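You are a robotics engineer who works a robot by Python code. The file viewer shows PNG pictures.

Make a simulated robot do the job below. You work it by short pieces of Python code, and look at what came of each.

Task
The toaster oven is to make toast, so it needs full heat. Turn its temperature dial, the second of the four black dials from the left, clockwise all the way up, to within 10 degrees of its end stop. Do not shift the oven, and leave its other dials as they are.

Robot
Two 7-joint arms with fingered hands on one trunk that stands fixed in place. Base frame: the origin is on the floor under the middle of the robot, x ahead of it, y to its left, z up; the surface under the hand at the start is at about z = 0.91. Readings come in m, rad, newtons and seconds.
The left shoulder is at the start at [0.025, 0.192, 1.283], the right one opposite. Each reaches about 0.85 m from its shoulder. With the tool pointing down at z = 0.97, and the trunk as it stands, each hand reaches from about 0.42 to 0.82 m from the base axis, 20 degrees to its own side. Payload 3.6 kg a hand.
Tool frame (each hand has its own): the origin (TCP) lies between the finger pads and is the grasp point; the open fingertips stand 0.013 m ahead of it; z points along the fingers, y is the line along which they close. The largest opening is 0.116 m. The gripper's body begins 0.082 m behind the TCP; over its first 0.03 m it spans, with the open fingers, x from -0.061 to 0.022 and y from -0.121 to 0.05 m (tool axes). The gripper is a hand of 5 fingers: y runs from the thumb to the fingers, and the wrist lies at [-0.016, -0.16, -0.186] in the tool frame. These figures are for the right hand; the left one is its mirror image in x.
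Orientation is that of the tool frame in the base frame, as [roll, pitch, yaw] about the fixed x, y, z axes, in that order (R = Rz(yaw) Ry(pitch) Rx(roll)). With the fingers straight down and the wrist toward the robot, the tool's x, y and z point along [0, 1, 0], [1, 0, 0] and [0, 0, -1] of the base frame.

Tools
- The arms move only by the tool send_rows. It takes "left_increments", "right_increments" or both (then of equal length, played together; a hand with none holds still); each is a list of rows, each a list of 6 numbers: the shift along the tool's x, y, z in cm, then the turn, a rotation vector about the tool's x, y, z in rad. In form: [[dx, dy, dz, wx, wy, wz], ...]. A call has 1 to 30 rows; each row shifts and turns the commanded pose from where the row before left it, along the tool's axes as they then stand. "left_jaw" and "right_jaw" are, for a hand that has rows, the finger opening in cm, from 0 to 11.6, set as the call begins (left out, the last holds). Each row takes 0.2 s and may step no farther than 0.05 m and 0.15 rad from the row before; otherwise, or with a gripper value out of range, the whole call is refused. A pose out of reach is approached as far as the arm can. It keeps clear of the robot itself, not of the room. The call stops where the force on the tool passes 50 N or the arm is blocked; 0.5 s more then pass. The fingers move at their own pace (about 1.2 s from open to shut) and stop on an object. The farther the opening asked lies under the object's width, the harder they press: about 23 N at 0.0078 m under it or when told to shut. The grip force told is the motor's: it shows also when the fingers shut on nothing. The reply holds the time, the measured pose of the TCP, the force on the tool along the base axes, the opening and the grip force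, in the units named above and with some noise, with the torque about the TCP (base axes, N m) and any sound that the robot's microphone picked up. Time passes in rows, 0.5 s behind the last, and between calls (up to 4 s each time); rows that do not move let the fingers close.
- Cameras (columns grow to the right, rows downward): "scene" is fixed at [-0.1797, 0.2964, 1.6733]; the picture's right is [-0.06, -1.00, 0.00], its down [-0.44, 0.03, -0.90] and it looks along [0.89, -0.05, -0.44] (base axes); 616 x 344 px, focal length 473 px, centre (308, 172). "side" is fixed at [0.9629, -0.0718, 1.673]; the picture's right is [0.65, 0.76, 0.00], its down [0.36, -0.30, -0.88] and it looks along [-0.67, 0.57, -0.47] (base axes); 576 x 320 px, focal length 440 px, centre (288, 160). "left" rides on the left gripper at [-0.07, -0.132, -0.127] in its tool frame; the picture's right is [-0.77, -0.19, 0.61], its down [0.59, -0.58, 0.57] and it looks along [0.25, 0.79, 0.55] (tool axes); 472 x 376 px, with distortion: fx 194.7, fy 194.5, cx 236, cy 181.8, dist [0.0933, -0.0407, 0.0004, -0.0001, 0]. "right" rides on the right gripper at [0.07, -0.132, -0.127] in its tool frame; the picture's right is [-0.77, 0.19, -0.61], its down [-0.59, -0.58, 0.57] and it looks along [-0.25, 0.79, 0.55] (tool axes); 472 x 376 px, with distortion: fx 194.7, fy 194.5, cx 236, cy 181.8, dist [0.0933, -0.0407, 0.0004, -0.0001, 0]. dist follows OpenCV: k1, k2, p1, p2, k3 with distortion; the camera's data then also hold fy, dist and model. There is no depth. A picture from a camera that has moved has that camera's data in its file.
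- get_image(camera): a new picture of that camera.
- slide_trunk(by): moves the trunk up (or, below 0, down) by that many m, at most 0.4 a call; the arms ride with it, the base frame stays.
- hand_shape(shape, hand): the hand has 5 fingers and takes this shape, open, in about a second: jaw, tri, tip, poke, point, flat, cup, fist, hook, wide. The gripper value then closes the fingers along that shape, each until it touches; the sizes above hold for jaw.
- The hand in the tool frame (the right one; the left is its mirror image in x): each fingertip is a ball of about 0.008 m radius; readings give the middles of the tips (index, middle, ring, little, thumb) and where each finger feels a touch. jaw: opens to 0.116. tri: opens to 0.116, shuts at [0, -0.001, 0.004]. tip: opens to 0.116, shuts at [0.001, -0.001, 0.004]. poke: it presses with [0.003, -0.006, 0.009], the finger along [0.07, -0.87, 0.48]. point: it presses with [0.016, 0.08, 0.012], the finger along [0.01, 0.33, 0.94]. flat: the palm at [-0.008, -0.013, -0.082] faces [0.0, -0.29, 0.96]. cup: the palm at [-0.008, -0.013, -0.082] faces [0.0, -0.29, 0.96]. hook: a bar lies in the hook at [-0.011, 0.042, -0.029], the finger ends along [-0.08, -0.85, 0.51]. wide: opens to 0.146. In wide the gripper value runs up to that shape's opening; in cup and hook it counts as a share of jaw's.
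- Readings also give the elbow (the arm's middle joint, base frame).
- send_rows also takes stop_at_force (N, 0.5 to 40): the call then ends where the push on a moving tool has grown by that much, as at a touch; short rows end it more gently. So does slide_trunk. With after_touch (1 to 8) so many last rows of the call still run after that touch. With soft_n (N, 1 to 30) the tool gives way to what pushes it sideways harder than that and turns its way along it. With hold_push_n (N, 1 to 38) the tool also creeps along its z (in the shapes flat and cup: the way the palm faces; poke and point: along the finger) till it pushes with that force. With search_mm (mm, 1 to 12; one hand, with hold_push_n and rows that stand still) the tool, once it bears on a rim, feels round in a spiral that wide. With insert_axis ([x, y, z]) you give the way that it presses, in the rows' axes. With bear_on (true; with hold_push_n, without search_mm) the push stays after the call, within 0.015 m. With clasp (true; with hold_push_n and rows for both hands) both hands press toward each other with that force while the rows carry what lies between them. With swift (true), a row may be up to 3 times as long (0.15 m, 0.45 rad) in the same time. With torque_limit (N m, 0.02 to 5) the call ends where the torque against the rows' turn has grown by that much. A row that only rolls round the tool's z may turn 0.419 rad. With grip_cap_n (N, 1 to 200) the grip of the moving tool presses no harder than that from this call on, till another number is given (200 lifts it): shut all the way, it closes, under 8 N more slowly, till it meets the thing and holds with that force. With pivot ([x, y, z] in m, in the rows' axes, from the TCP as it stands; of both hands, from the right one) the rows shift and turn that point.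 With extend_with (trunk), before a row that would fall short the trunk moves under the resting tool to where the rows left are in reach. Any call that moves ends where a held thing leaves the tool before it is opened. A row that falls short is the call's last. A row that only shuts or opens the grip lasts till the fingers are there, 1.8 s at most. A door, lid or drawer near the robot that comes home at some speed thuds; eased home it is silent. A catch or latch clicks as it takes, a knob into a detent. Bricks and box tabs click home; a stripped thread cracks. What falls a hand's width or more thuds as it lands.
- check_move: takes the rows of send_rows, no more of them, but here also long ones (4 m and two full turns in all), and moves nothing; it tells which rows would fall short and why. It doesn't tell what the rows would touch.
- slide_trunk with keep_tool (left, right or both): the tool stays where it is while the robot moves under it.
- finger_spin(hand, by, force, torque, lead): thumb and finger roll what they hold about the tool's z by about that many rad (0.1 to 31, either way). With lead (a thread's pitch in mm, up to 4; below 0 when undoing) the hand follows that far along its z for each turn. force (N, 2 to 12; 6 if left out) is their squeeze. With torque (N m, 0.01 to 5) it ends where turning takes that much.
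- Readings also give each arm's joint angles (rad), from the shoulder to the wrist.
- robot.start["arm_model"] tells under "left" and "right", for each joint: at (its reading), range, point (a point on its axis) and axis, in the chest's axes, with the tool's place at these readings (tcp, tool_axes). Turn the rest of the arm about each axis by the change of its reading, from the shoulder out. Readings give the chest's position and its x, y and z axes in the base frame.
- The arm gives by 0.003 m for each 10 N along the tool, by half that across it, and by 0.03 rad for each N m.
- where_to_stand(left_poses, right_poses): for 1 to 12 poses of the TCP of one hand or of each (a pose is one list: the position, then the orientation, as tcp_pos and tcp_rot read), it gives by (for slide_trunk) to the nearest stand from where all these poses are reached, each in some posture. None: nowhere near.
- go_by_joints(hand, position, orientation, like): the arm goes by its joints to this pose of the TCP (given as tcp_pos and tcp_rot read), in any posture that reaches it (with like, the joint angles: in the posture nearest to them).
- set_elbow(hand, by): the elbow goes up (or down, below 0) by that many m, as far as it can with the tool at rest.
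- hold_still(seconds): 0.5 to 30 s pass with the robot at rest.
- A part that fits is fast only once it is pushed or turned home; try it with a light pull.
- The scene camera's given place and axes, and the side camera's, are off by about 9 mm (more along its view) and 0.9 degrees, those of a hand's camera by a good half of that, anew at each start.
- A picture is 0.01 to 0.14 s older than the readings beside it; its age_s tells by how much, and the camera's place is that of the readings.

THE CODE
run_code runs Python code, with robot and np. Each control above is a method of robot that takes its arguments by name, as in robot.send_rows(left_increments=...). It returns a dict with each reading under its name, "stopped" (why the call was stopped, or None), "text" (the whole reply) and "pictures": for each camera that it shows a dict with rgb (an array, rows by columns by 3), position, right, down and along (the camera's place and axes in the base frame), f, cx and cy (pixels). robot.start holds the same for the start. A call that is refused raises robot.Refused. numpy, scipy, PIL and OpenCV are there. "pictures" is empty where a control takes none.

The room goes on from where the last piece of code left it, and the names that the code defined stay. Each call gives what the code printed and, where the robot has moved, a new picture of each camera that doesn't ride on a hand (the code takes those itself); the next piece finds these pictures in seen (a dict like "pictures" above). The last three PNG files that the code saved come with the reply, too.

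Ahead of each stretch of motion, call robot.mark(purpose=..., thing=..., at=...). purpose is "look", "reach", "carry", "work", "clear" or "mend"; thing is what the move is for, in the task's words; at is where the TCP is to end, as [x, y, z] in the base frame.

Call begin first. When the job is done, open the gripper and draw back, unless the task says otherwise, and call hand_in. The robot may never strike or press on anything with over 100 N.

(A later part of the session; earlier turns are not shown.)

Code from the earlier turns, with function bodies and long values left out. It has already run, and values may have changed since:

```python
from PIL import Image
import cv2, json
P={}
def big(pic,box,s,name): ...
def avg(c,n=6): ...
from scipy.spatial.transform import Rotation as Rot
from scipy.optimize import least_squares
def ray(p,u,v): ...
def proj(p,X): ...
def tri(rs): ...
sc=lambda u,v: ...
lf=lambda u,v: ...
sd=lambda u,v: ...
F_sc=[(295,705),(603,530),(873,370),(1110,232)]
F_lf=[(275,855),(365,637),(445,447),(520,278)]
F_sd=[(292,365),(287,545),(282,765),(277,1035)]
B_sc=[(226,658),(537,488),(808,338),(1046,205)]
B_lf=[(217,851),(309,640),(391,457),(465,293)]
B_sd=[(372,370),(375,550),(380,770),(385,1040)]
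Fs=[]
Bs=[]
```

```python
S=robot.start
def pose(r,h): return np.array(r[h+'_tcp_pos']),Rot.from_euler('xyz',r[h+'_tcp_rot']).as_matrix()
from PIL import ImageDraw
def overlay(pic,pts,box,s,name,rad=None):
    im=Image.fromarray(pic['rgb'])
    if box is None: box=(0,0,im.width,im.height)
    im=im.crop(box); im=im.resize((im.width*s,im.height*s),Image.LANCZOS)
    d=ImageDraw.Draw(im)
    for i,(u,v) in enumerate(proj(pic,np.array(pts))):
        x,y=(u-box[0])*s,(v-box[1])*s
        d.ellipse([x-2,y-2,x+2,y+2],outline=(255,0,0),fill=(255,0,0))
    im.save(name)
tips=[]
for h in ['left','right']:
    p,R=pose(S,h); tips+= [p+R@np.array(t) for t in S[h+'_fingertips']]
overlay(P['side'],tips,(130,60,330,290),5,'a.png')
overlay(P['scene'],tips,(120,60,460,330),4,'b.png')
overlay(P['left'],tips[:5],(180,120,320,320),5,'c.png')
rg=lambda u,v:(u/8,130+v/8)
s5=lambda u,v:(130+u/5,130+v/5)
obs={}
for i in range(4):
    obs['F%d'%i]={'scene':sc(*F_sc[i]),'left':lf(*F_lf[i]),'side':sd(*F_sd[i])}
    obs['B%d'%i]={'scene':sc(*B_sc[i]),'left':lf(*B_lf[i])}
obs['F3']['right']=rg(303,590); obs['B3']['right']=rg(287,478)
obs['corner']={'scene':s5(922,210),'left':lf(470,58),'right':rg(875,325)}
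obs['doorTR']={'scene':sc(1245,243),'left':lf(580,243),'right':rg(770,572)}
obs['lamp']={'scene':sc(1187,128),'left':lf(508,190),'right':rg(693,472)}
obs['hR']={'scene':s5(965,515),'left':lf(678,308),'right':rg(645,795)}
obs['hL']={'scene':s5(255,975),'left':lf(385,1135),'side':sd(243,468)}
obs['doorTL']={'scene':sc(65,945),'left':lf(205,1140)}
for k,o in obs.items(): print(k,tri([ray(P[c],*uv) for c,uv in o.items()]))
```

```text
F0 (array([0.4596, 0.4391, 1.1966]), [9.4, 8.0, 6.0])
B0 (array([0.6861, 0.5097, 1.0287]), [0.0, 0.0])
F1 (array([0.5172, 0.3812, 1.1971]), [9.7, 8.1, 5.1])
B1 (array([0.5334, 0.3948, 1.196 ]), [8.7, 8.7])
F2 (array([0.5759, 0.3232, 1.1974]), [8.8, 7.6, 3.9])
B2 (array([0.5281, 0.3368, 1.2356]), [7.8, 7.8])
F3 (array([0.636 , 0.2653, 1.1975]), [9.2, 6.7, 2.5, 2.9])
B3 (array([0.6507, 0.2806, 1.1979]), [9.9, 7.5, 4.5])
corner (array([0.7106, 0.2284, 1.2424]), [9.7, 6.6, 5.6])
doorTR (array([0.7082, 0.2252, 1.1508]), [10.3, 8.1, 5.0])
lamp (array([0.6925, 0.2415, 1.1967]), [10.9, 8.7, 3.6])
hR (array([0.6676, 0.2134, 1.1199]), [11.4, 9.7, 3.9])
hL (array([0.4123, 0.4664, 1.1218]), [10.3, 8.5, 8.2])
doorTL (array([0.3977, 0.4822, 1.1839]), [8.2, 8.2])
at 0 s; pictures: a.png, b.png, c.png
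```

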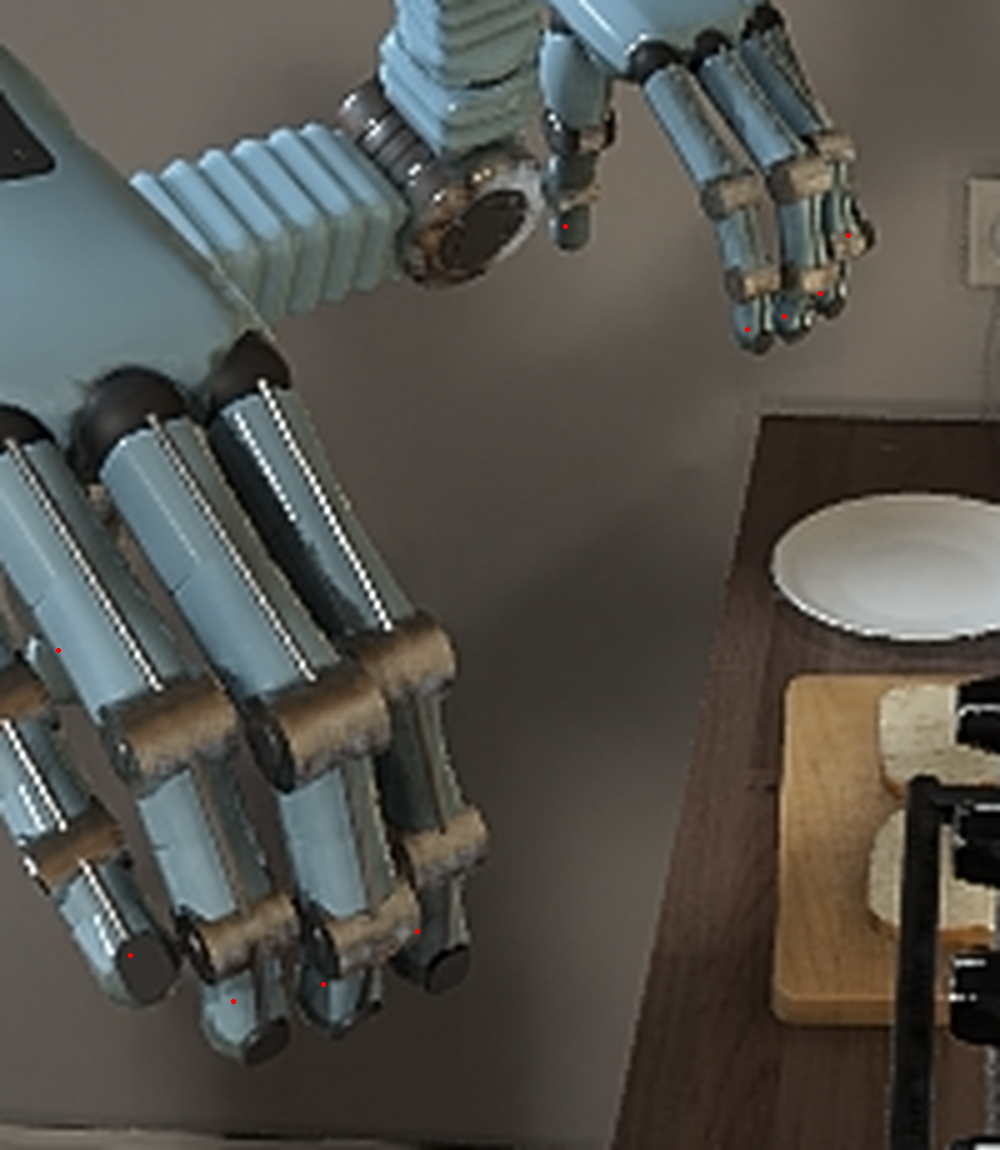

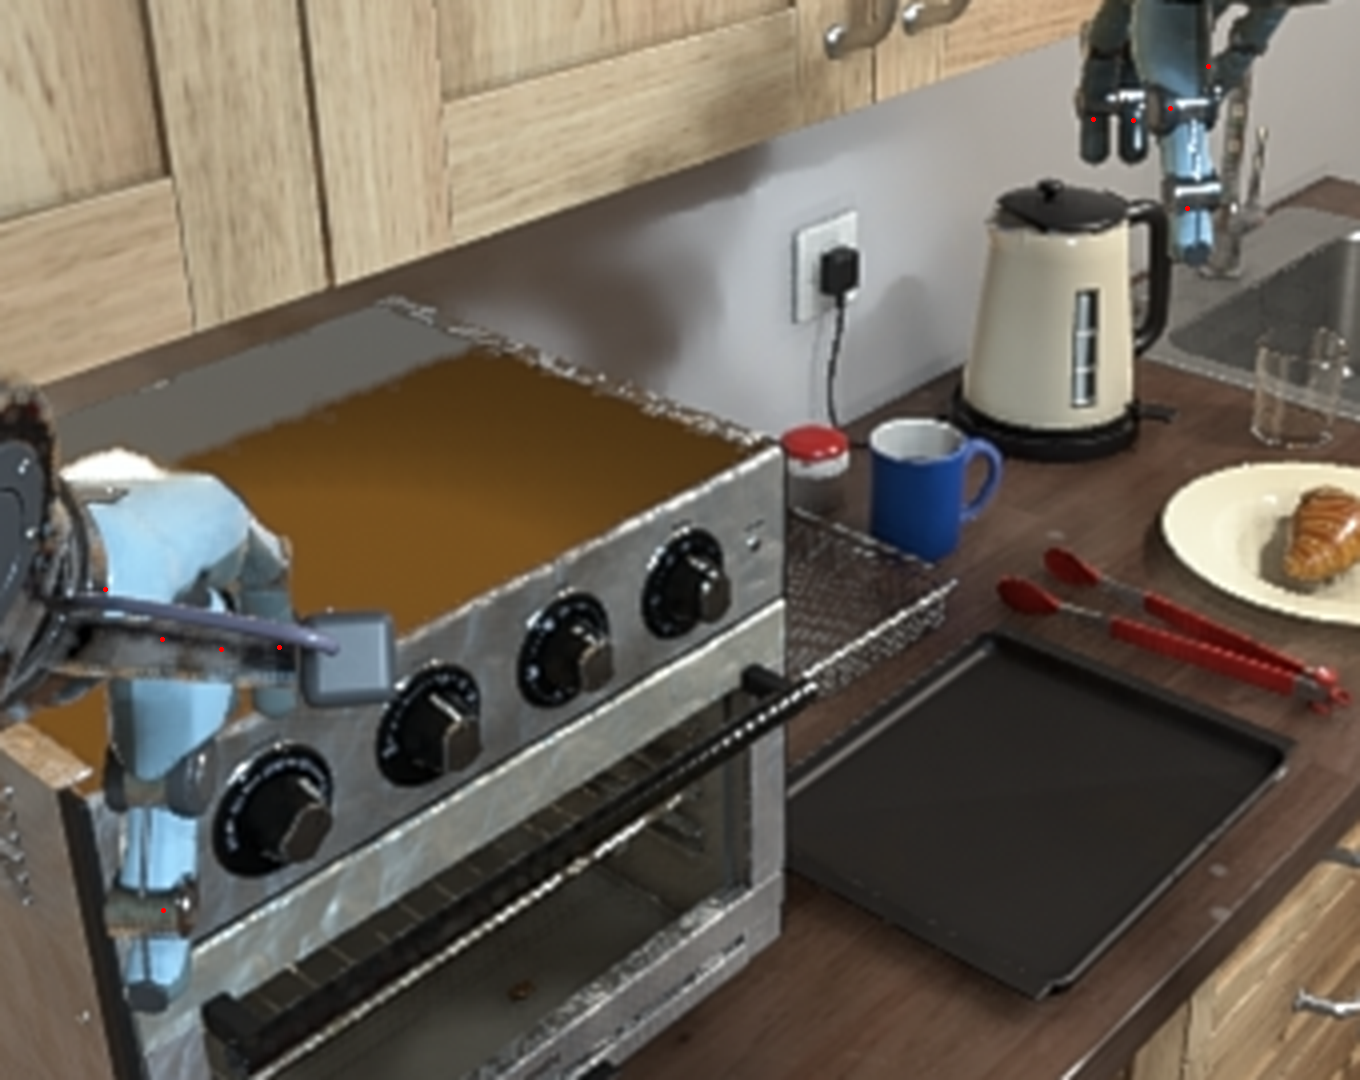

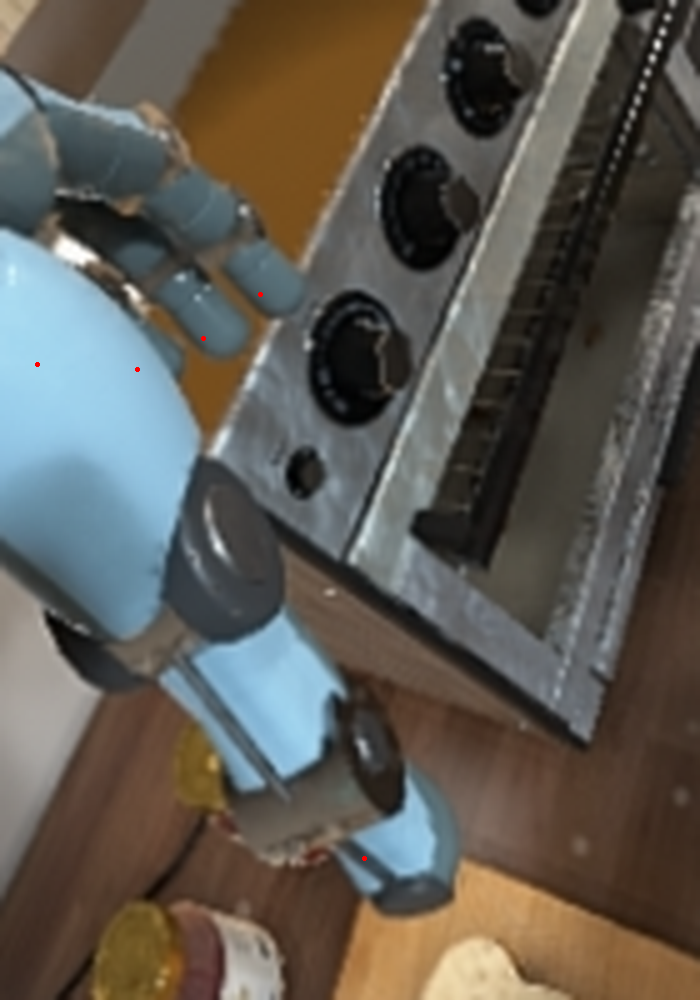

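```python
a_=lambda u,v:(130+u/5,60+v/5); b_=lambda u,v:(120+u/4,60+v/4); c_=lambda u,v:(180+u/5,120+v/5)
known=[('side',4,a_(570,232)),('side',0,a_(753,335)),('side',1,a_(792,322)),('side',5,a_(435,955)),('side',6,a_(342,1003)),('side',7,a_(245,1030)),('side',8,a_(135,965)),
('scene',5,b_(1095,148)),('scene',6,b_(1133,148)),('scene',9,b_(1193,243)),('scene',4,b_(152,980)),('scene',0,b_(275,695)),
('left',0,c_(278,290)),('left',1,c_(222,333)),('left',4,c_(405,868)),('right',9,(434/2,588/2))]
cams=['scene','side','left','right']
def corr(p,e):
    q=dict(p); M=np.c_[p['right'],p['down'],p['along']]
    q['position']=p['position']+M@e[:3]; M2=M@Rot.from_rotvec(e[3:6]).as_matrix()
    q['right'],q['down'],q['along']=M2.T
    return q
free=['corner','doorTR','lamp','hR','hL']
def model(x):
    c=x[24:27]; yaw,sp,h=x[27:30]
    n=np.array([np.cos(yaw),np.sin(yaw),0]); t=np.array([n[1],-n[0],0])
    pts={}
    for i in range(4): pts['F%d'%i]=c+(i-1)*sp*t; pts['B%d'%i]=c+(i-1)*sp*t+h*n
    for j,k in enumerate(free): pts[k]=x[30+3*j:33+3*j]
    return pts,n,t
def res(x):
    C={c:corr(P[c],x[6*i:6*i+6]) for i,c in enumerate(cams)}
    pts,n,t=model(x); r=[]
    for k,X in pts.items():
        for c,uv in obs[k].items(): r+=list((proj(C[c],X)[0]-uv)/(1.5 if k[0]=='h' else 0.6))
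    for c,i,uv in known:
        d=np.linalg.norm(tips[i]-P[c]['position'])
        r+=list((proj(C[c],tips[i])[0]-uv)/(0.0025/d*P[c]['f']))
    for i,c in enumerate(cams):
        s=1 if i<2 else 0.55
        r+=list(x[6*i:6*i+3]/(np.array([.005,.005,.008])*s))+list(x[6*i+3:6*i+6]/(0.01*s))
    return np.array(r)
x0=np.r_[np.zeros(24),Fs[1],0.79,0.082,0.022,np.concatenate([tri([ray(P[c],*uv) for c,uv in obs[k].items()])[0] for k in free])]
sol=least_squares(res,x0,x_scale=0.01); x=sol.x
print(sol.cost,len(sol.fun)); print(x[:24].reshape(4,6)); print(x[24:30])
cov=np.linalg.inv(sol.jac.T@sol.jac); print(np.sqrt(np.diag(cov))[24:30])
pts,n,t=model(x); up=np.array([0,0,1.]); D=pts['F1'].copy()
for k in pts: print(k,np.array([t,n,up])@(pts[k]-D))
E={c:x[6*i:6*i+6] for i,c in enumerate(cams)}
def Rtool(a):  # a: clockwise angle of tool y from up
    y=np.cos(a)*up+np.sin(a)*t
    return np.c_[np.cross(y,n),y,n]
def rows_to(p0,R0,p1,R1):
    return list(R0.T@(p1-p0)*100)+list(Rot.from_matrix(R0.T@R1).as_rotvec())
for h in ['left','right']:
    p0,R0=pose(S,h)
    for a in [-90,-45,0,45,90,135,180]:
        R1=Rtool(np.radians(a))
        r=robot.check_move(**{h+'_increments':[rows_to(p0,R0,D-0.06*n,R1),[0,0,7,0,0,0]]})
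        print(h,a,r['text'])
```

```text
15.297374995421105 130
[[-0.0005 -0.0065  0.0105  0.0114  0.0008  0.0063]
 [-0.0011 -0.0041  0.0011 -0.0023 -0.0018 -0.0013]
 [-0.004   0.0001 -0.0001  0.0001 -0.0008  0.0038]
 [-0.0003 -0.0013  0.0032 -0.0018  0.0005  0.0009]]
[0.5206 0.3796 1.2061 0.7908 0.082  0.0225]
[0.0014 0.0011 0.0014 0.0043 0.0004 0.0007]
F0 [-0.082 -0.     0.   ]
B0 [-0.082   0.0225  0.    ]
F1 [0. 0. 0.]
B1 [-0.      0.0225  0.    ]
F2 [0.082 0.    0.   ]
B2 [0.082  0.0225 0.    ]
F3 [ 0.1641 -0.      0.    ]
B3 [0.1641 0.0225 0.    ]
corner [0.2414 0.0266 0.045 ]
doorTR [ 0.2412  0.0224 -0.0447]
lamp [ 0.2199  0.0232 -0.0008]
hR [ 0.2207 -0.0141 -0.0756]
hL [-0.134  -0.014  -0.0737]
left -90 left hand would fall short: row 1, 2 (row 1: joint 4 at its end (1 is at the shoulder); short by 0.188 m and 1.99 rad; another posture of the arm reaches the last pose; with extend_with the robot looks for a place from which the rows are in reach)
left fingertips at the last pose, as now bent (base frame): [[0.484, 0.436, 1.215], [0.484, 0.436, 1.196], [0.481, 0.432, 1.178], [0.467, 0.418, 1.162], [0.578, 0.342, 1.206]]
left -45 left hand would fall short: row 1, 2 (row 1: joint 4 at its end (1 is at the shoulder); short by 0.187 m and 1.606 rad; another posture of the arm reaches the last pose; with extend_with the robot looks for a place from which the rows are in reach)
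left fingertips at the last pose, as now bent (base frame): [[0.502, 0.418, 1.259], [0.493, 0.427, 1.246], [0.48, 0.433, 1.233], [0.458, 0.426, 1.222], [0.564, 0.355, 1.159]]
left 0 left hand would fall short: row 1, 2 (row 1: joint 4 at its end (1 is at the shoulder); short by 0.181 m and 1.292 rad; another posture of the arm reaches the last pose; with extend_with the robot looks for a place from which the rows are in reach)
left fingertips at the last pose, as now bent (base frame): [[0.538, 0.383, 1.272], [0.524, 0.396, 1.272], [0.508, 0.406, 1.272], [0.482, 0.403, 1.272], [0.53, 0.389, 1.139]]
left 45 left hand would fall short: row 1, 2 (row 1: joint 4 at its end (1 is at the shoulder); short by 0.166 m and 1.065 rad; another posture of the arm reaches the last pose; with extend_with the robot looks for a place from which the rows are in reach)
left fingertips at the last pose, as now bent (base frame): [[0.569, 0.352, 1.246], [0.559, 0.362, 1.26], [0.547, 0.367, 1.273], [0.525, 0.361, 1.284], [0.497, 0.422, 1.159]]
left 90 left hand would fall short: row 1, 2 (row 1: joint 1, 4 at its end (1 is at the shoulder); short by 0.125 m and 0.855 rad; another posture of the arm reaches the last pose; with extend_with the robot looks for a place from which the rows are in reach)
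left fingertips at the last pose, as now bent (base frame): [[0.578, 0.343, 1.197], [0.578, 0.343, 1.216], [0.575, 0.34, 1.234], [0.561, 0.325, 1.25], [0.483, 0.436, 1.206]]
left 135 every row is in reach
left fingertips at the last pose, as now bent (base frame): [[0.56, 0.361, 1.153], [0.569, 0.352, 1.167], [0.575, 0.339, 1.179], [0.569, 0.317, 1.191], [0.497, 0.422, 1.253]]
left 180 every row is in reach
left fingertips at the last pose, as now bent (base frame): [[0.525, 0.396, 1.14], [0.538, 0.382, 1.14], [0.548, 0.366, 1.14], [0.545, 0.341, 1.14], [0.53, 0.389, 1.273]]
right -90 right hand would fall short: row 1, 2 (row 1: joint 5 at its end (1 is at the shoulder); short by 0.197 m and 1.396 rad; another posture of the arm reaches the last pose; with extend_with the robot looks for a place from which the rows are in reach)
right fingertips at the last pose, as now bent (base frame): [[0.484, 0.436, 1.197], [0.484, 0.436, 1.216], [0.481, 0.433, 1.234], [0.467, 0.419, 1.25], [0.578, 0.342, 1.206]]
right -45 right hand would fall short: row 1, 2 (row 1: joint 5 at its end (1 is at the shoulder); short by 0.205 m and 1.187 rad; another posture of the arm reaches the last pose; with extend_with the robot looks for a place from which the rows are in reach)
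right fingertips at the last pose, as now bent (base frame): [[0.494, 0.427, 1.246], [0.503, 0.418, 1.26], [0.509, 0.405, 1.273], [0.502, 0.383, 1.284], [0.564, 0.356, 1.159]]
right 0 right hand would fall short: row 1, 2 (row 1: the arm would meet the robot's body; short by 0.152 m and 0.733 rad; the last pose is in reach with the trunk moved by -0.15 m; with extend_with the robot looks for a place from which the rows are in reach)
right fingertips at the last pose, as now bent (base frame): [[0.525, 0.396, 1.272], [0.538, 0.383, 1.272], [0.547, 0.366, 1.272], [0.545, 0.341, 1.272], [0.531, 0.389, 1.139]]
right 45 right hand would fall short: row 1, 2 (row 1: the arm would meet the robot's body; short by 0.084 m and 0.349 rad; no clear posture reaches the last pose from here; it does with the tool turned by [-0.262, 0.262, 0.367] rad about the base axes; with extend_with the robot looks for a place from which the rows are in reach)
right fingertips at the last pose, as now bent (base frame): [[0.56, 0.361, 1.259], [0.569, 0.352, 1.246], [0.575, 0.339, 1.233], [0.569, 0.317, 1.222], [0.497, 0.423, 1.159]]
right 90 right hand would fall short: row 1, 2 (row 1: the arm would meet the robot's body; short by 0.03 m and 0.14 rad; no clear posture reaches the last pose from here; it does with the tool turned by [0.0, 0.0, 0.524] rad about the base axes; with extend_with the robot looks for a place from which the rows are in reach)
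right fingertips at the last pose, as now bent (base frame): [[0.578, 0.343, 1.215], [0.578, 0.343, 1.196], [0.575, 0.34, 1.178], [0.56, 0.326, 1.162], [0.483, 0.436, 1.206]]
right 135 right hand would fall short: row 2 (row 2: the arm would meet the robot's body; short by 0.059 m and 0.0 rad; no clear posture reaches the last pose from here; it does with the tool turned by [0.14, -0.122, 0.192] rad about the base axes; with extend_with the robot looks for a place from which the rows are in reach)
right fingertips at the last pose, as now bent (base frame): [[0.569, 0.353, 1.166], [0.559, 0.362, 1.152], [0.547, 0.367, 1.14], [0.525, 0.361, 1.128], [0.497, 0.422, 1.253]]
right 180 every row is in reach
right fingertips at the last pose, as now bent (base frame): [[0.538, 0.384, 1.14], [0.524, 0.397, 1.14], [0.508, 0.406, 1.14], [0.482, 0.403, 1.14], [0.53, 0.389, 1.273]]
at 0 s; pictures: scene, side
```

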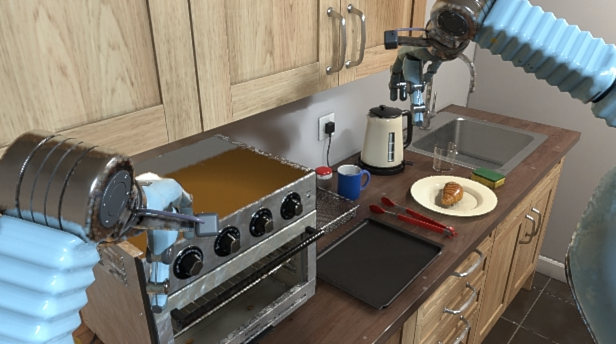

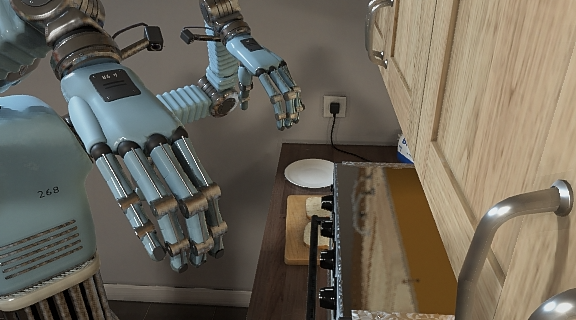

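```python
AM=S['arm_model']
Cp=np.array(S['chest position']); CA=np.array(S['chest axes']).T
def fk(q,h='left',Cp=Cp,CA=CA):
    m=AM[h]; R=np.eye(3); p=np.zeros(3); J=[]
    for i in range(7):
        pt=np.array(m['point'][i]); ax=np.array(m['axis'][i]); ax=ax/np.linalg.norm(ax)
        J.append(Cp+CA@(R@pt+p))
        Ri=Rot.from_rotvec(ax*(q[i]-m['at'][i])).as_matrix()
        p=p+R@(pt-Ri@pt); R=R@Ri
    return Cp+CA@(R@np.array(m['tcp'])+p), CA@R@np.array(m['tool_axes']).T, np.array(J)
q0=np.array(S['left_joint angles'])
print(fk(q0))
def ik(p,R,qi,h='left',w=0.003,qref=None,dz=0):
    rg_=np.array(AM[h]['range']); qref=qi if qref is None else qref
    def f(q):
        a,b,_=fk(q,h,Cp+[0,0,dz]); return np.r_[a-p,0.3*Rot.from_matrix(b.T@R).as_rotvec(),w*(q-qref)]
    s=least_squares(f,np.clip(qi,rg_[:,0]+.02,rg_[:,1]-.02),bounds=(rg_[:,0]+.01,rg_[:,1]-.01))
    return s.x,np.linalg.norm(s.fun[:6])
rng=np.random.default_rng(0); rgL=np.array(AM['left']['range'])
for a in [-90,-60,-30,0,30,60,90,135,180]:
    sols=[]
    for k in range(10):
        qi=q0 if k==0 else rng.uniform(rgL[:,0],rgL[:,1])
        q,e=ik(D+0.008*n,Rtool(np.radians(a)),qi,qref=rgL.mean(1),w=0.002)
        if e<0.002 and not any(np.abs(q-s).max()<0.2 for s in sols): sols.append(q)
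    for q in sols: print(a,q.round(2),'elbow',fk(q)[2][3].round(3),'wrist',fk(q)[2][5].round(3))
# counter edge and cabinet
Cc={c:corr(P[c],E[c]) for c in cams}
def onz(c,u,v,z):
    o,d=ray(Cc[c],u,v); return o+d*(z-o[2])/d[2]
B=np.array([t,n,up])
for c,u,v in [('scene',580,133),('scene',400,328),('side',282,144),('side',248,305),('left',400,200)]:
    X=onz(c,u,v,0.91); print(c,X,B@(X-D))
print('robot',B@(Cp-D))
```

```text
(array([0.2958, 0.4271, 1.3405]), array([[ 0.0011,  1.    , -0.0003],
       [ 1.    , -0.001 ,  0.0013],
       [ 0.0012, -0.0003, -1.    ]]), array([[ 0.0321,  0.1235,  1.2815],
       [ 0.0251,  0.1911,  1.283 ],
       [ 0.0115,  0.2834,  1.2752],
       [-0.0067,  0.5028,  1.2822],
       [ 0.0403,  0.5026,  1.3665],
       [ 0.1358,  0.4432,  1.527 ],
       [ 0.1766,  0.4432,  1.4901]]))
-90 [ 0.72  0.2  -0.11  1.52 -1.46 -1.92  2.55] elbow [0.262 0.22  1.062] wrist [0.509 0.14  1.19 ]
-90 [ 0.89 -0.39  0.69  1.53  1.01  1.27 -0.45] elbow [0.251 0.055 1.091] wrist [0.509 0.14  1.19 ]
-90 [ 1.93  0.65 -2.43  1.53 -1.79  2.    1.04] elbow [0.344 0.244 1.403] wrist [0.509 0.14  1.19 ]
-90 [ 1.94 -0.39  2.45  1.53 -0.4   0.97  0.54] elbow [ 0.295 -0.014  1.31 ] wrist [0.509 0.14  1.19 ]
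-90 [ 1.93  0.65 -2.43  1.53  1.35 -2.   -2.1 ] elbow [0.344 0.244 1.403] wrist [0.509 0.14  1.19 ]
-60 [ 0.59  0.37 -0.32  1.51 -1.55 -1.85  2.3 ] elbow [0.23  0.275 1.047] wrist [0.488 0.161 1.112]
-60 [ 1.81 -0.34  2.56  1.51  2.27 -1.22 -2.55] elbow [0.31  0.007 1.28 ] wrist [0.488 0.161 1.112]
-60 [ 0.72 -0.39  0.68  1.52  0.64  1.09 -0.48] elbow [0.22  0.065 1.058] wrist [0.488 0.161 1.112]
-30 [ 0.43  0.56 -0.45  1.6  -1.62 -1.68  2.02] elbow [0.183 0.335 1.044] wrist [0.442 0.206 1.059]
-30 [ 0.49 -0.31  0.59  1.61  0.38  0.88 -0.56] elbow [0.177 0.097 1.017] wrist [0.442 0.206 1.059]
-30 [ 1.61 -0.39  2.41  1.61  2.01 -1.3  -2.63] elbow [0.304 0.013 1.225] wrist [0.442 0.206 1.059]
-30 [ 1.61 -0.39  2.41  1.61 -1.13  1.3   0.51] elbow [0.304 0.013 1.225] wrist [0.442 0.206 1.059]
0 [ 0.26  0.77 -0.46  1.77 -1.64 -1.4   1.74] elbow [0.126 0.395 1.061] wrist [0.384 0.264 1.046]
0 [ 0.28 -0.19  0.51  1.77  0.1   0.59 -0.56] elbow [0.128 0.142 0.986] wrist [0.384 0.264 1.046]
0 [ 1.46 -0.39  2.3   1.78  1.69 -1.39 -2.66] elbow [0.299 0.027 1.188] wrist [0.384 0.264 1.046]
30 [ 0.09  0.07  0.4   1.97 -0.18  0.24 -0.44] elbow [0.075 0.223 0.973] wrist [0.328 0.319 1.076]
30 [ 0.05  0.94 -0.3   1.97 -1.55 -0.99  1.42] elbow [0.065 0.438 1.091] wrist [0.328 0.319 1.076]
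30 [ 1.28 -0.39  2.07  1.99 -1.78  1.45  0.48] elbow [0.288 0.042 1.149] wrist [0.328 0.319 1.075]
30 [ 0.43 -0.35  0.96  1.99  1.77 -0.68 -2.65] elbow [0.155 0.098 1.006] wrist [0.328 0.319 1.076]
30 [ 0.1   0.04  0.43  1.97  2.79 -0.25  2.86] elbow [0.079 0.213 0.972] wrist [0.328 0.319 1.075]
60 [-0.08  0.6   0.24  2.14 -0.33 -0.18 -0.24] elbow [0.025 0.375 1.027] wrist [0.291 0.356 1.14 ]
60 [-0.04  1.39 -0.32  2.15  2.01  0.88 -2.07] elbow [0.05  0.497 1.216] wrist [0.291 0.356 1.14 ]
60 [ 0.14  0.07  0.61  2.16 -2.02  0.57  1.11] elbow [0.091 0.227 0.975] wrist [0.291 0.356 1.14 ]
60 [-0.08  0.6   0.24  2.14  2.85  0.18  2.86] elbow [0.025 0.373 1.026] wrist [0.291 0.356 1.14 ]
90 [-0.18  1.29  0.15  2.25 -0.05 -0.52 -0.23] elbow [0.023 0.493 1.196] wrist [0.281 0.365 1.222]
90 [ 2.06  0.32  2.56  2.27 -0.3  -1.91  2.31] elbow [0.342 0.168 1.425] wrist [0.281 0.366 1.222]
90 [ 2.06  0.32  2.56  2.27  2.84  1.91 -0.84] elbow [0.342 0.168 1.425] wrist [0.281 0.366 1.222]
135 [-0.24  2.39  0.01  2.19  0.52 -0.49 -0.18] elbow [0.101 0.407 1.498] wrist [0.323 0.324 1.331]
135 [ 2.47  0.27  2.56  2.25 -0.75 -1.01  1.9 ] elbow [0.268 0.119 1.527] wrist [0.323 0.324 1.331]
135 [ 1.32 -0.24  1.31  2.28  2.73  1.84 -0.11] elbow [0.323 0.075 1.185] wrist [0.323 0.324 1.331]
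135 [ 0.59  1.8  -0.5   2.25  0.83 -0.9  -0.91] elbow [0.088 0.492 1.358] wrist [0.323 0.324 1.331]
135 [ 0.31  1.27  0.09  2.23 -2.34  1.32  1.79] elbow [0.117 0.485 1.205] wrist [0.323 0.325 1.331]
135 [-0.44  2.09  0.39  2.18 -2.37  0.69  2.48] elbow [0.087 0.462 1.427] wrist [0.323 0.325 1.331]
180 [-0.67  2.56  0.62  1.89  1.42 -1.07 -1.34] elbow [0.178 0.366 1.492] wrist [0.407 0.241 1.366]
180 [ 1.29 -0.34  1.01  2.03  2.04  1.61 -0.32] elbow [0.306 0.044 1.18 ] wrist [0.407 0.241 1.366]
180 [ 1.26 -0.32  0.96  2.03 -1.08 -1.64  2.84] elbow [0.306 0.052 1.172] wrist [0.407 0.242 1.366]
180 [ 1.13  1.35 -0.78  2.03  0.95 -1.82 -1.58] elbow [0.217 0.453 1.309] wrist [0.407 0.241 1.366]
180 [ 1.15  1.36 -0.81  2.03 -2.18  1.81  1.57] elbow [0.217 0.453 1.313] wrist [0.407 0.242 1.366]
180 [-0.67  2.56  0.62  1.89 -1.72  1.07  1.8 ] elbow [0.178 0.366 1.492] wrist [0.407 0.242 1.366]
scene [ 1.7297 -1.0408  0.91  ] [ 1.8586 -0.1595 -0.2961]
scene [0.6102 0.0461 0.91  ] [ 0.2983 -0.174  -0.2961]
side [-0.2525  0.9302  0.91  ] [-0.9367 -0.1523 -0.2961]
side [0.3437 0.3339 0.91  ] [-0.0935 -0.1569 -0.2961]
left [0.4651 0.1997 0.91  ] [ 0.0871 -0.1669 -0.2961]
robot [-0.0938 -0.6275  0.0761]
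at 0 s; pictures: none, as the robot has not moved
```

```python
handpts=np.array([[x_,y_,z_] for x_ in (-0.024,0.061) for y_ in (-0.076,0.085) for z_ in (0.012,-0.1)]+[[-0.07,-0.132,-0.127],[0.016,-0.16,-0.186]])
for a in [45,60,75]:
    Rg=Rtool(np.radians(a)); pre=D-0.06*n
    qg,e=ik(pre,Rg,np.array([-0.08,0.7,0.24,2.14,-0.33,-0.18,-0.24]))
    print(a,qg,e,fk(qg)[2][3])
    path=[]
    for s in np.linspace(0,1,11):
        q=q0+(qg-q0)*s; p,R,J=fk(q); W=(p+handpts@R.T-D)@B.T
        path.append((p,R))
        if a==60: print(round(s,1),p,B@(p-D),'max n',W[:,1].max().round(3),'min z',(W[:,2].min()+D[2]).round(3),'elbow',J[3])
    pp=[pose(S,'left')]+path[1:]+[(D+0.005*n,Rg)]
    rows=[rows_to(*pp[i],*pp[i+1]) for i in range(len(pp)-1)]
    print(robot.check_move(left_increments=rows)['text'])
# wall cabinet's lower front edge
for uv in [(90,146),(203,131),(330,87)]:
    o,d=ray(Cc['scene'],*uv); print([ (B@(o+d*(z-o[2])/d[2]-D)).round(3) for z in (1.36,1.40,1.44)])
for uv in [(415,165),(390,90)]:
    o,d=ray(Cc['side'],*uv); print([ (B@(o+d*(z-o[2])/d[2]-D)).round(3) for z in (1.36,1.40,1.44)])
```

```text
45 [-0.1393  0.1768  0.2454  2.2698 -0.4109 -0.0057 -0.3174] 3.9867438864596075e-05 [0.0022 0.2536 0.9759]
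every row is in reach
left fingertips at the last pose, as now bent (base frame): [[0.565, 0.349, 1.247], [0.556, 0.358, 1.26], [0.543, 0.363, 1.273], [0.521, 0.357, 1.284], [0.493, 0.418, 1.159]]
60 [-0.1995  0.512   0.1826  2.363  -0.3982 -0.2696 -0.2716] 1.7408878228875555e-05 [-0.0146  0.3488  1.0145]
0.0 [0.2958 0.4271 1.3405] [-0.1931 -0.1243  0.1344] max n -0.021 min z 1.328 elbow [-0.0067  0.5028  1.2822]
0.1 [0.3319 0.4694 1.315 ] [-0.1972 -0.0689  0.1089] max n 0.036 min z 1.294 elbow [-0.0122  0.5007  1.2521]
0.2 [0.3604 0.5075 1.2876] [-0.2038 -0.0217  0.0815] max n 0.083 min z 1.258 elbow [-0.0166  0.4956  1.2217]
0.3 [0.3833 0.5367 1.2605] [-0.208   0.0152  0.0544] max n 0.117 min z 1.223 elbow [-0.02    0.4874  1.1913]
0.4 [0.4029 0.5535 1.2356] [-0.2059  0.0409  0.0294] max n 0.138 min z 1.19 elbow [-0.0222  0.4761  1.1615]
0.5 [0.4211 0.5555 1.2146] [-0.1944  0.0551  0.0085] max n 0.145 min z 1.163 elbow [-0.0234  0.4618  1.1325]
0.6 [0.4387 0.5415 1.199 ] [-0.172   0.0575 -0.0071] max n 0.138 min z 1.142 elbow [-0.0234  0.4445  1.1048]
0.7 [0.4553 0.5111 1.1898] [-0.1389  0.0476 -0.0163] max n 0.116 min z 1.129 elbow [-0.0225  0.4244  1.0788]
0.8 [0.4692 0.4654 1.1877] [-0.0969  0.0248 -0.0184] max n 0.077 min z 1.112 elbow [-0.0207  0.4015  1.0549]
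0.9 [0.4778 0.4063 1.1932] [-0.0492 -0.0111 -0.0129] max n 0.023 min z 1.091 elbow [-0.018   0.3762  1.0333]
1.0 [0.4784 0.337  1.2061] [-0.   -0.06  0.  ] max n -0.048 min z 1.079 elbow [-0.0146  0.3488  1.0145]
every row is in reach
left fingertips at the last pose, as now bent (base frame): [[0.572, 0.343, 1.231], [0.565, 0.349, 1.248], [0.555, 0.352, 1.263], [0.535, 0.344, 1.277], [0.486, 0.426, 1.173]]
75 [-0.2337  0.8508  0.1655  2.4387 -0.245  -0.5086 -0.3114] 3.764122912860704e-05 [-0.0135  0.4289  1.0821]
every row is in reach
left fingertips at the last pose, as now bent (base frame): [[0.575, 0.339, 1.214], [0.571, 0.343, 1.233], [0.564, 0.343, 1.25], [0.547, 0.331, 1.266], [0.481, 0.43, 1.189]]
[array([-0.105,  0.246,  0.154]), array([-0.146,  0.146,  0.194]), array([-0.188,  0.045,  0.234])]
[array([0.069, 0.154, 0.154]), array([0.005, 0.066, 0.194]), array([-0.058, -0.023,  0.234])]
[array([0.46 , 0.162, 0.154]), array([0.347, 0.072, 0.194]), array([ 0.234, -0.018,  0.234])]
[array([0.039, 0.135, 0.154]), array([0.114, 0.117, 0.194]), array([0.189, 0.098, 0.234])]
[array([-0.302,  0.142,  0.154]), array([-0.184,  0.123,  0.194]), array([-0.067,  0.103,  0.234])]
at 0 s; pictures: scene, side
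```

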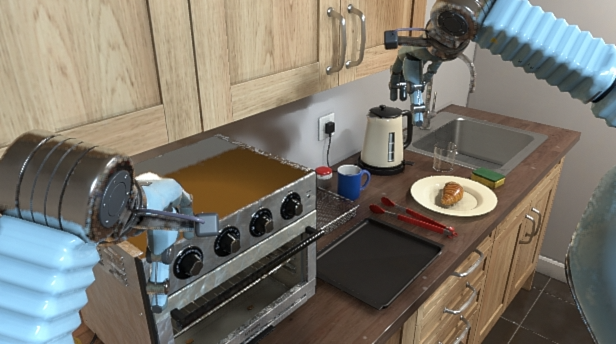

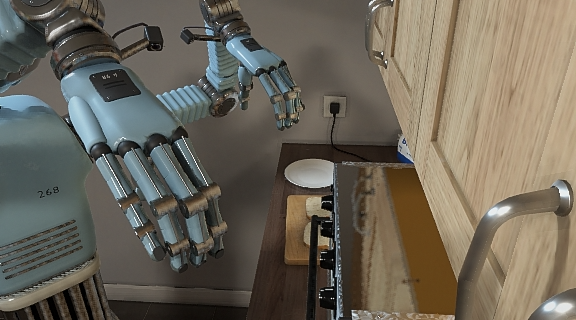

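```python
a_g=np.radians(65); Rg=Rtool(a_g); pre=D-0.06*n
qg,e=ik(pre,Rg,np.array([-0.2,0.7,0.2,2.3,-0.33,-0.3,-0.24])); print(qg)
hp=np.array([[x_,y_,z_] for x_ in (-0.024,0.061) for y_ in (-0.076,0.085) for z_ in (0.012,-0.1)]+[[-0.07,-0.132,-0.127]])
N=10
def cost(v):
    Q=np.vstack([q0,v.reshape(N,7)]); F=[fk(q) for q in Q]
    Pp=np.array([f[0] for f in F]); r=[]
    r+=list(0.3*np.diff(Q,axis=0).ravel()); r+=list(0.6*np.diff(Q,2,axis=0).ravel())
    r+=list(3*np.diff(Pp,axis=0).ravel()); r+=list(6*np.diff(Pp,2,axis=0).ravel())
    for k in range(N): r+=list(0.6*Rot.from_matrix(F[k][1].T@F[k+1][1]).as_rotvec())
    for k in range(1,N+1):
        p,R,J=F[k]; W=(p+hp@R.T-D)@B.T
        lim=-0.02-0.028*min(1,k/3)
        r+=list(30*np.maximum(0,W[:,1]-lim)); r.append(10*max(0,Q[k,3]-2.41))
        r.append(10*max(0,0.34-J[3][1]))
    r+=list(50*(F[-1][0]-pre))+list(15*Rot.from_matrix(F[-1][1].T@Rg).as_rotvec())
    return np.array(r)
v0=np.array([q0+(qg-q0)*s for s in np.linspace(0,1,N+1)[1:]]).ravel()
so=least_squares(cost,v0,max_nfev=60)
Q=np.vstack([q0,so.x.reshape(N,7)])
for q in Q:
    p,R,J=fk(q); W=(p+hp@R.T-D)@B.T
    print(q.round(2),p.round(3),(B@(p-D)).round(3),W[:,1].max().round(3),J[3].round(2),J[5].round(2))
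```

```text
[-0.2146  0.6331  0.1688  2.3906 -0.3709 -0.3563 -0.2635]
[-0.36  1.46  1.45  2.02  1.72 -1.76  0.31] [0.296 0.427 1.341] [-0.193 -0.124  0.134] -0.021 [-0.01  0.5   1.28] [0.14 0.44 1.53]
[-0.39  1.35  1.39  2.17  1.72 -1.54  0.17] [0.317 0.4   1.317] [-0.159 -0.128  0.111] -0.029 [-0.02  0.5   1.25] [0.14 0.43 1.48]
[-0.42  1.25  1.3   2.28  1.69 -1.31  0.01] [0.339 0.375 1.294] [-0.126 -0.13   0.088] -0.039 [-0.04  0.49  1.22] [0.14 0.42 1.44]
[-0.45  1.16  1.18  2.36  1.63 -1.08 -0.16] [0.362 0.355 1.272] [-0.095 -0.129  0.066] -0.048 [-0.05  0.48  1.2 ] [0.16 0.42 1.39]
[-0.48  1.09  1.01  2.4   1.54 -0.84 -0.32] [0.387 0.342 1.251] [-0.068 -0.121  0.045] -0.049 [-0.06  0.47  1.18] [0.17 0.41 1.34]
[-0.48  1.03  0.83  2.41  1.42 -0.62 -0.46] [0.411 0.333 1.232] [-0.045 -0.111  0.026] -0.048 [-0.06  0.47  1.16] [0.18 0.41 1.3 ]
[-0.46  0.96  0.64  2.41  1.25 -0.41 -0.58] [0.43  0.325 1.215] [-0.026 -0.103  0.009] -0.049 [-0.07  0.45  1.14] [0.2  0.4  1.25]
[-0.41  0.86  0.48  2.41  1.02 -0.27 -0.68] [0.441 0.319 1.204] [-0.014 -0.099 -0.002] -0.047 [-0.06  0.43  1.1 ] [0.2  0.38 1.2 ]
[-0.35  0.72  0.37  2.41  0.73 -0.23 -0.75] [0.452 0.319 1.2  ] [-0.007 -0.092 -0.006] -0.047 [-0.05  0.4   1.07] [0.21 0.36 1.18]
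[-0.27  0.59  0.3   2.41  0.42 -0.26 -0.79] [0.464 0.326 1.201] [-0.003 -0.078 -0.005] -0.048 [-0.04  0.37  1.03] [0.22 0.33 1.16]
[-0.18  0.46  0.25  2.39  0.1  -0.33 -0.82] [0.478 0.337 1.206] [-0.   -0.06 -0.  ] -0.048 [-0.01  0.34  1.01] [0.24 0.31 1.15]
at 0 s; pictures: none, as the robot has not moved
```

```python
from scipy.interpolate import CubicSpline
from scipy.spatial.transform import RotationSpline, Slerp
Fq=[fk(q) for q in Q]
Ps=np.array([f[0] for f in Fq]); Rs=[f[1] for f in Fq]
pc,Rc=pose(S,'left'); Ps=Ps+np.linspace(1,0,N+1)[:,None]*(pc-Ps[0]); Ps[-1]=pre; Rs[0]=Rc; Rs[-1]=Rg
seg=[max(np.linalg.norm(Ps[i+1]-Ps[i])/0.03,Rot.from_matrix(Rs[i].T@Rs[i+1]).magnitude()/0.15) for i in range(N)]
sk=np.r_[0,np.cumsum(seg)]; print(sk)
cs=CubicSpline(sk,Ps); rs_=RotationSpline(sk,Rot.from_matrix(Rs))
def ease(M,ramp=3):
    v=np.minimum(1,np.minimum((np.arange(M)+1)/ramp,(M-np.arange(M))/ramp)); return np.r_[0,np.cumsum(v)]/v.sum()
M=20; ss=ease(M)*sk[-1]
path1=[(cs(s),rs_(s).as_matrix()) for s in ss]
rows1=[rows_to(*path1[i],*path1[i+1]) for i in range(M)]
print(np.array(rows1)); print(max(np.linalg.norm(r[3:]) for r in rows1))
print(robot.check_move(left_increments=rows1+[[0,0,6.5,0,0,0]])['text'])
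```

```text
[ 0.      1.5328  2.9266  4.1941  5.3742  6.4403  7.5769  8.8752 10.3644 11.8916 13.3959]
[[-0.4372  0.3343  0.3665 -0.0211  0.0125  0.028 ]
 [-0.8691  0.6938  0.7478 -0.0419  0.0249  0.0564]
 [-1.2779  1.1113  1.1673 -0.0643  0.0375  0.0831]
 [-1.2264  1.1987  1.2428 -0.0688  0.0388  0.0781]
 [-1.1693  1.2682  1.3412 -0.0734  0.0423  0.0738]
 [-1.0732  1.3122  1.4607 -0.0767  0.0465  0.069 ]
 [-0.8209  1.3003  1.6071 -0.0782  0.0465  0.055 ]
 [-0.5535  1.2133  1.7902 -0.0798  0.049   0.0374]
 [-0.4835  1.0769  1.9594 -0.0836  0.0625  0.0269]
 [-0.5064  0.8087  1.8668 -0.0799  0.0768  0.0177]
 [-0.5428  0.5015  1.491  -0.0678  0.0881  0.0104]
 [-0.5687  0.2961  1.0303 -0.0532  0.098   0.01  ]
 [-0.4539  0.1933  0.68   -0.0355  0.105   0.015 ]
 [-0.2179  0.1511  0.5311 -0.0157  0.1082  0.0231]
 [-0.0014  0.1347  0.5159  0.0019  0.1085  0.0291]
 [ 0.1531  0.1313  0.592   0.0174  0.1061  0.0321]
 [ 0.2449  0.1347  0.7024  0.0327  0.1015  0.0332]
 [ 0.2765  0.1521  0.8209  0.0461  0.0961  0.033 ]
 [ 0.1649  0.1263  0.6105  0.0335  0.0628  0.0221]
 [ 0.0685  0.0743  0.3219  0.0163  0.0316  0.011 ]]
0.1132113132504525
every row is in reach
left fingertips at the last pose, as now bent (base frame): [[0.573, 0.341, 1.226], [0.567, 0.347, 1.243], [0.558, 0.349, 1.259], [0.539, 0.339, 1.274], [0.484, 0.428, 1.178]]
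at 0 s; pictures: scene, side
```

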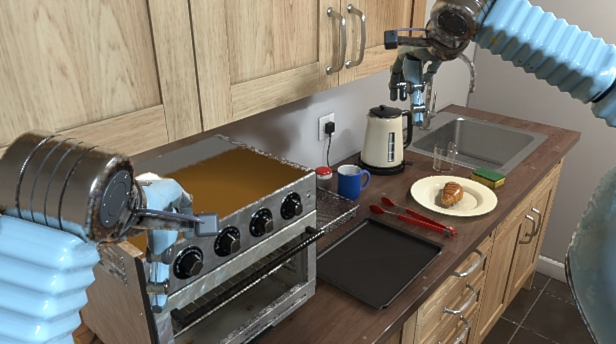

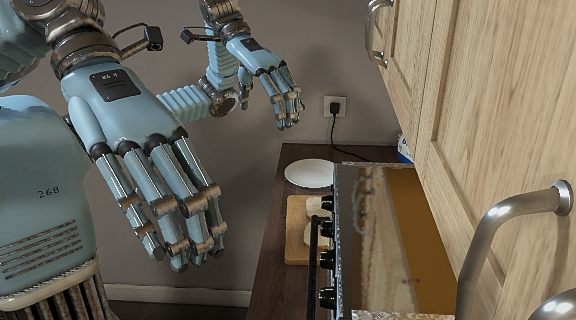

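```python
robot.mark(purpose="reach",thing="temperature dial",at=[float(v) for v in pre])
r=robot.hand_shape(shape='tip',hand='left'); print(r['text'])
r=robot.send_rows(left_increments=[[float(v) for v in w] for w in rows1],left_jaw=5.6); print(r['text'])
r1=r
P1={c:avg(c) for c in ['left','scene','side']}
big(P1['left'],None,2,'a.png')
uv=proj(corr(P1['left'],E['left']),D)[0]; print(uv)
bx=(int(uv[0])-70,int(uv[1])-70,int(uv[0])+70,int(uv[1])+70)
overlay(corr(P1['left'],E['left']),[pts[k] for k in ['F0','F1','F2','B0','B1','B2']],bx,7,'b.png')
```

```text
time: 0.9
left_tcp_pos: [0.296, 0.429, 1.3401]
left_tcp_rot: [-3.142, 0.001, 1.572]
left_ft_force: [-0.3, 0.5, 0.2]
left_wrist_torque: [0.0, -0.01, -0.02]
left_width: 0.1061
left_grip_force: 0.0
left_shape: tip
left_fingertips: [[-0.0012, 0.0655, 0.0037], [0.009, -0.0204, -0.0394], [0.0267, -0.0251, -0.0467], [0.0378, -0.0277, -0.0516], [0.0, -0.0667, 0.0035]]
left_joint angles: [-0.361, 1.456, 1.447, 2.026, 1.723, -1.756, 0.314]
left_elbow: [-0.0098, 0.5037, 1.2817]
right_tcp_pos: [0.6127, 0.0721, 1.4211]
right_tcp_rot: [-3.139, 0.001, 1.574]
right_ft_force: [-0.5, -0.2, -0.2]
right_wrist_torque: [0.05, -0.02, 0.01]
right_width: 0.116
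right_grip_force: 0.1
right_shape: jaw
right_fingertips: [[0.009, 0.0655, 0.0046], [-0.0107, 0.0658, 0.0058], [-0.0277, 0.066, 0.0], [-0.0441, 0.0668, -0.0194], [0.0003, -0.067, 0.0036]]
right_joint angles: [2.136, 0.496, -1.162, 1.005, -1.887, 1.539, -2.183]
right_elbow: [0.3152, -0.1624, 1.48]
trunk travel left (down, up): [-0.475, 0.287]
chest position: [0.0126, -0.0005, 1.2822]
chest axes: [[0.9992, -0.0001, -0.0397], [0.0001, 1.0, -0.0005], [0.0397, 0.0005, 0.9992]]
time: 5.4
left_tcp_pos: [0.4788, 0.3353, 1.2071]
left_tcp_rot: [1.571, -1.133, 2.362]
left_ft_force: [0.4, 0.4, -0.4]
left_wrist_torque: [0.03, 0.02, -0.03]
left_width: 0.0575
left_grip_force: 0.0
left_shape: tip
left_fingertips: [[0.0006, 0.0357, 0.0045], [0.0092, -0.0203, -0.0412], [0.0265, -0.0275, -0.0508], [0.0375, -0.0294, -0.06], [0.0001, -0.0368, 0.0047]]
left_joint angles: [-0.106, 0.215, 0.361, 2.4, 0.639, -0.435, -1.492]
left_elbow: [0.0127, 0.2704, 0.9809]
right_tcp_pos: [0.6127, 0.072, 1.4211]
right_tcp_rot: [-3.14, 0.001, 1.574]
right_ft_force: [1.4, 0.5, 0.0]
right_wrist_torque: [-0.03, 0.02, 0.01]
right_width: 0.116
right_grip_force: 0.1
right_shape: jaw
right_fingertips: [[0.009, 0.0655, 0.0046], [-0.0107, 0.0658, 0.0058], [-0.0277, 0.066, 0.0], [-0.0441, 0.0668, -0.0194], [0.0003, -0.067, 0.0036]]
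right_joint angles: [2.136, 0.494, -1.162, 1.005, -1.887, 1.539, -2.183]
right_elbow: [0.3152, -0.1624, 1.48]
left joints allow a turn about the tool's z of: [0.349, -2.269]
trunk travel left (down, up): [-0.475, 0.287]
chest position: [0.0127, -0.0009, 1.2822]
chest axes: [[0.9992, -0.0001, -0.0398], [0.0, 1.0, -0.0001], [0.0398, 0.0001, 0.9992]]
[270.656  244.4856]
at 5 s; pictures: scene, side, a.png, b.png
```

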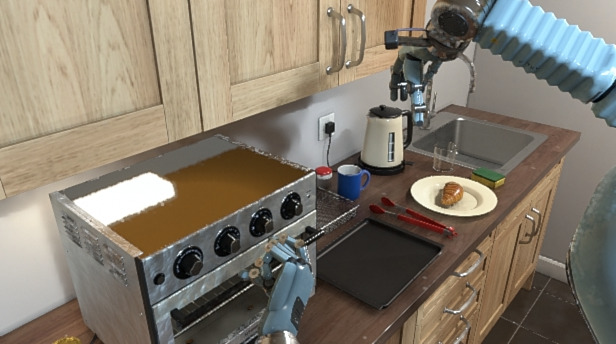

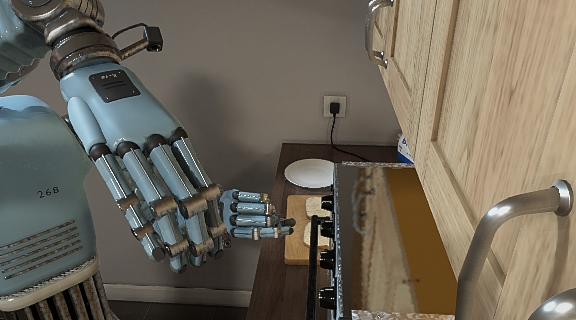

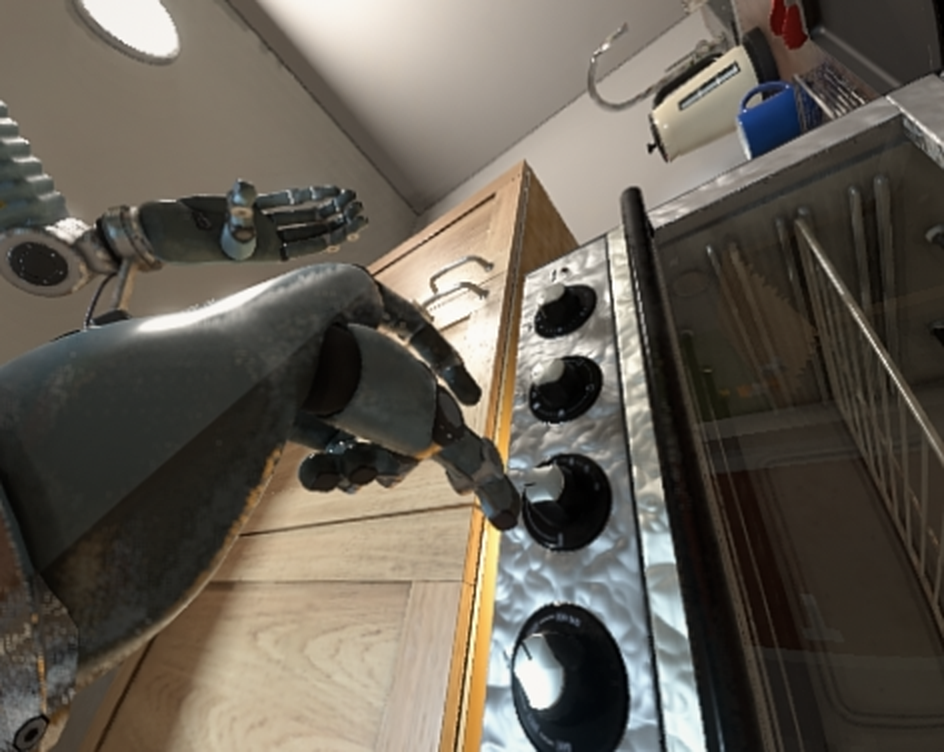

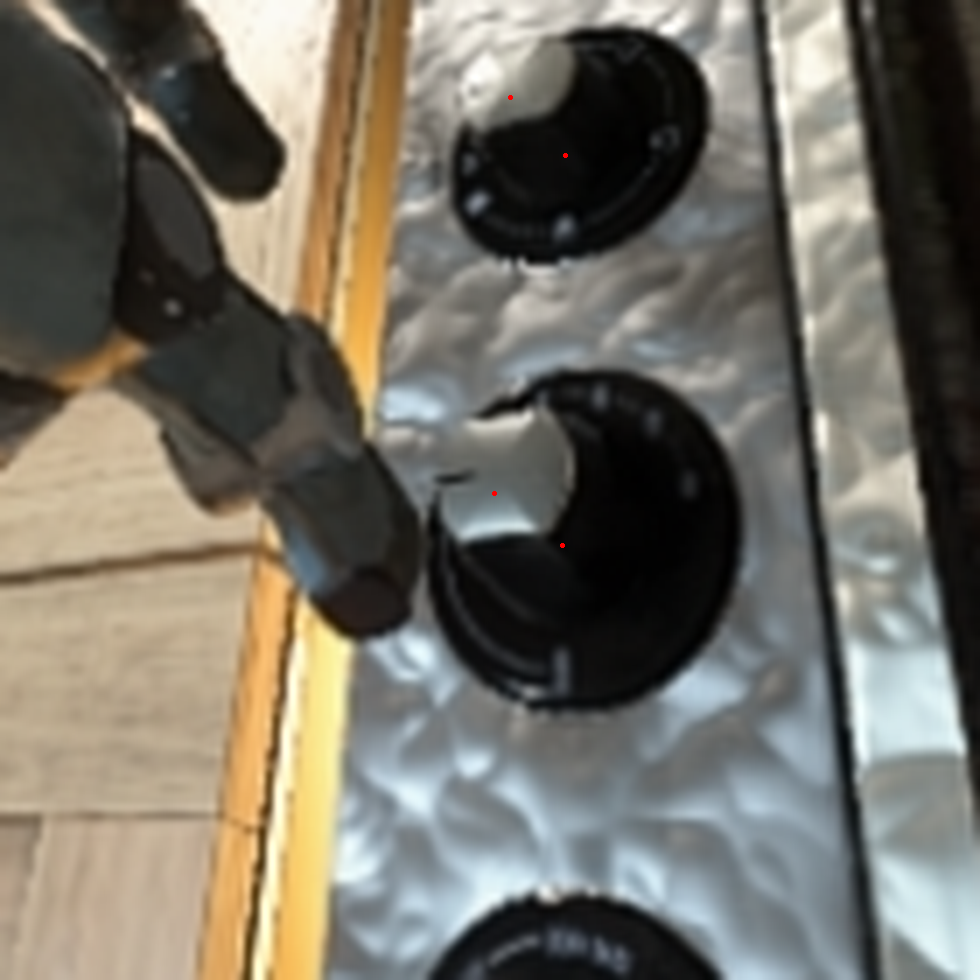

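```python
def rectify(pic,center,half=0.04,px=640,gamma=0.55):
    g=np.linspace(-half,half,px); U,V=np.meshgrid(g,-g)
    X=center+U.reshape(-1,1)*t+V.reshape(-1,1)*up
    uv=proj(pic,X).astype(np.float32)-0.5
    im=cv2.remap(pic['rgb'],uv[:,0].reshape(px,px),uv[:,1].reshape(px,px),cv2.INTER_CUBIC)
    return (255*(im/255.)**gamma).astype(np.uint8)
P1['left']=avg('left',12)
L1=corr(P1['left'],E['left']); S1=corr(P1['scene'],E['scene'])
Image.fromarray(np.vstack([np.hstack([rectify(L1,pts['B1']-0.002*n),rectify(L1,pts['F1'])]),np.hstack([rectify(S1,pts['B1']-0.002*n),rectify(S1,pts['F1'])])])).save('a.png')
big(P1['side'],(250,180,360,320),8,'b.png')
big(P1['scene'],(150,180,330,310),7,'c.png')
```

```text
at 5 s; pictures: a.png, b.png, c.png
```

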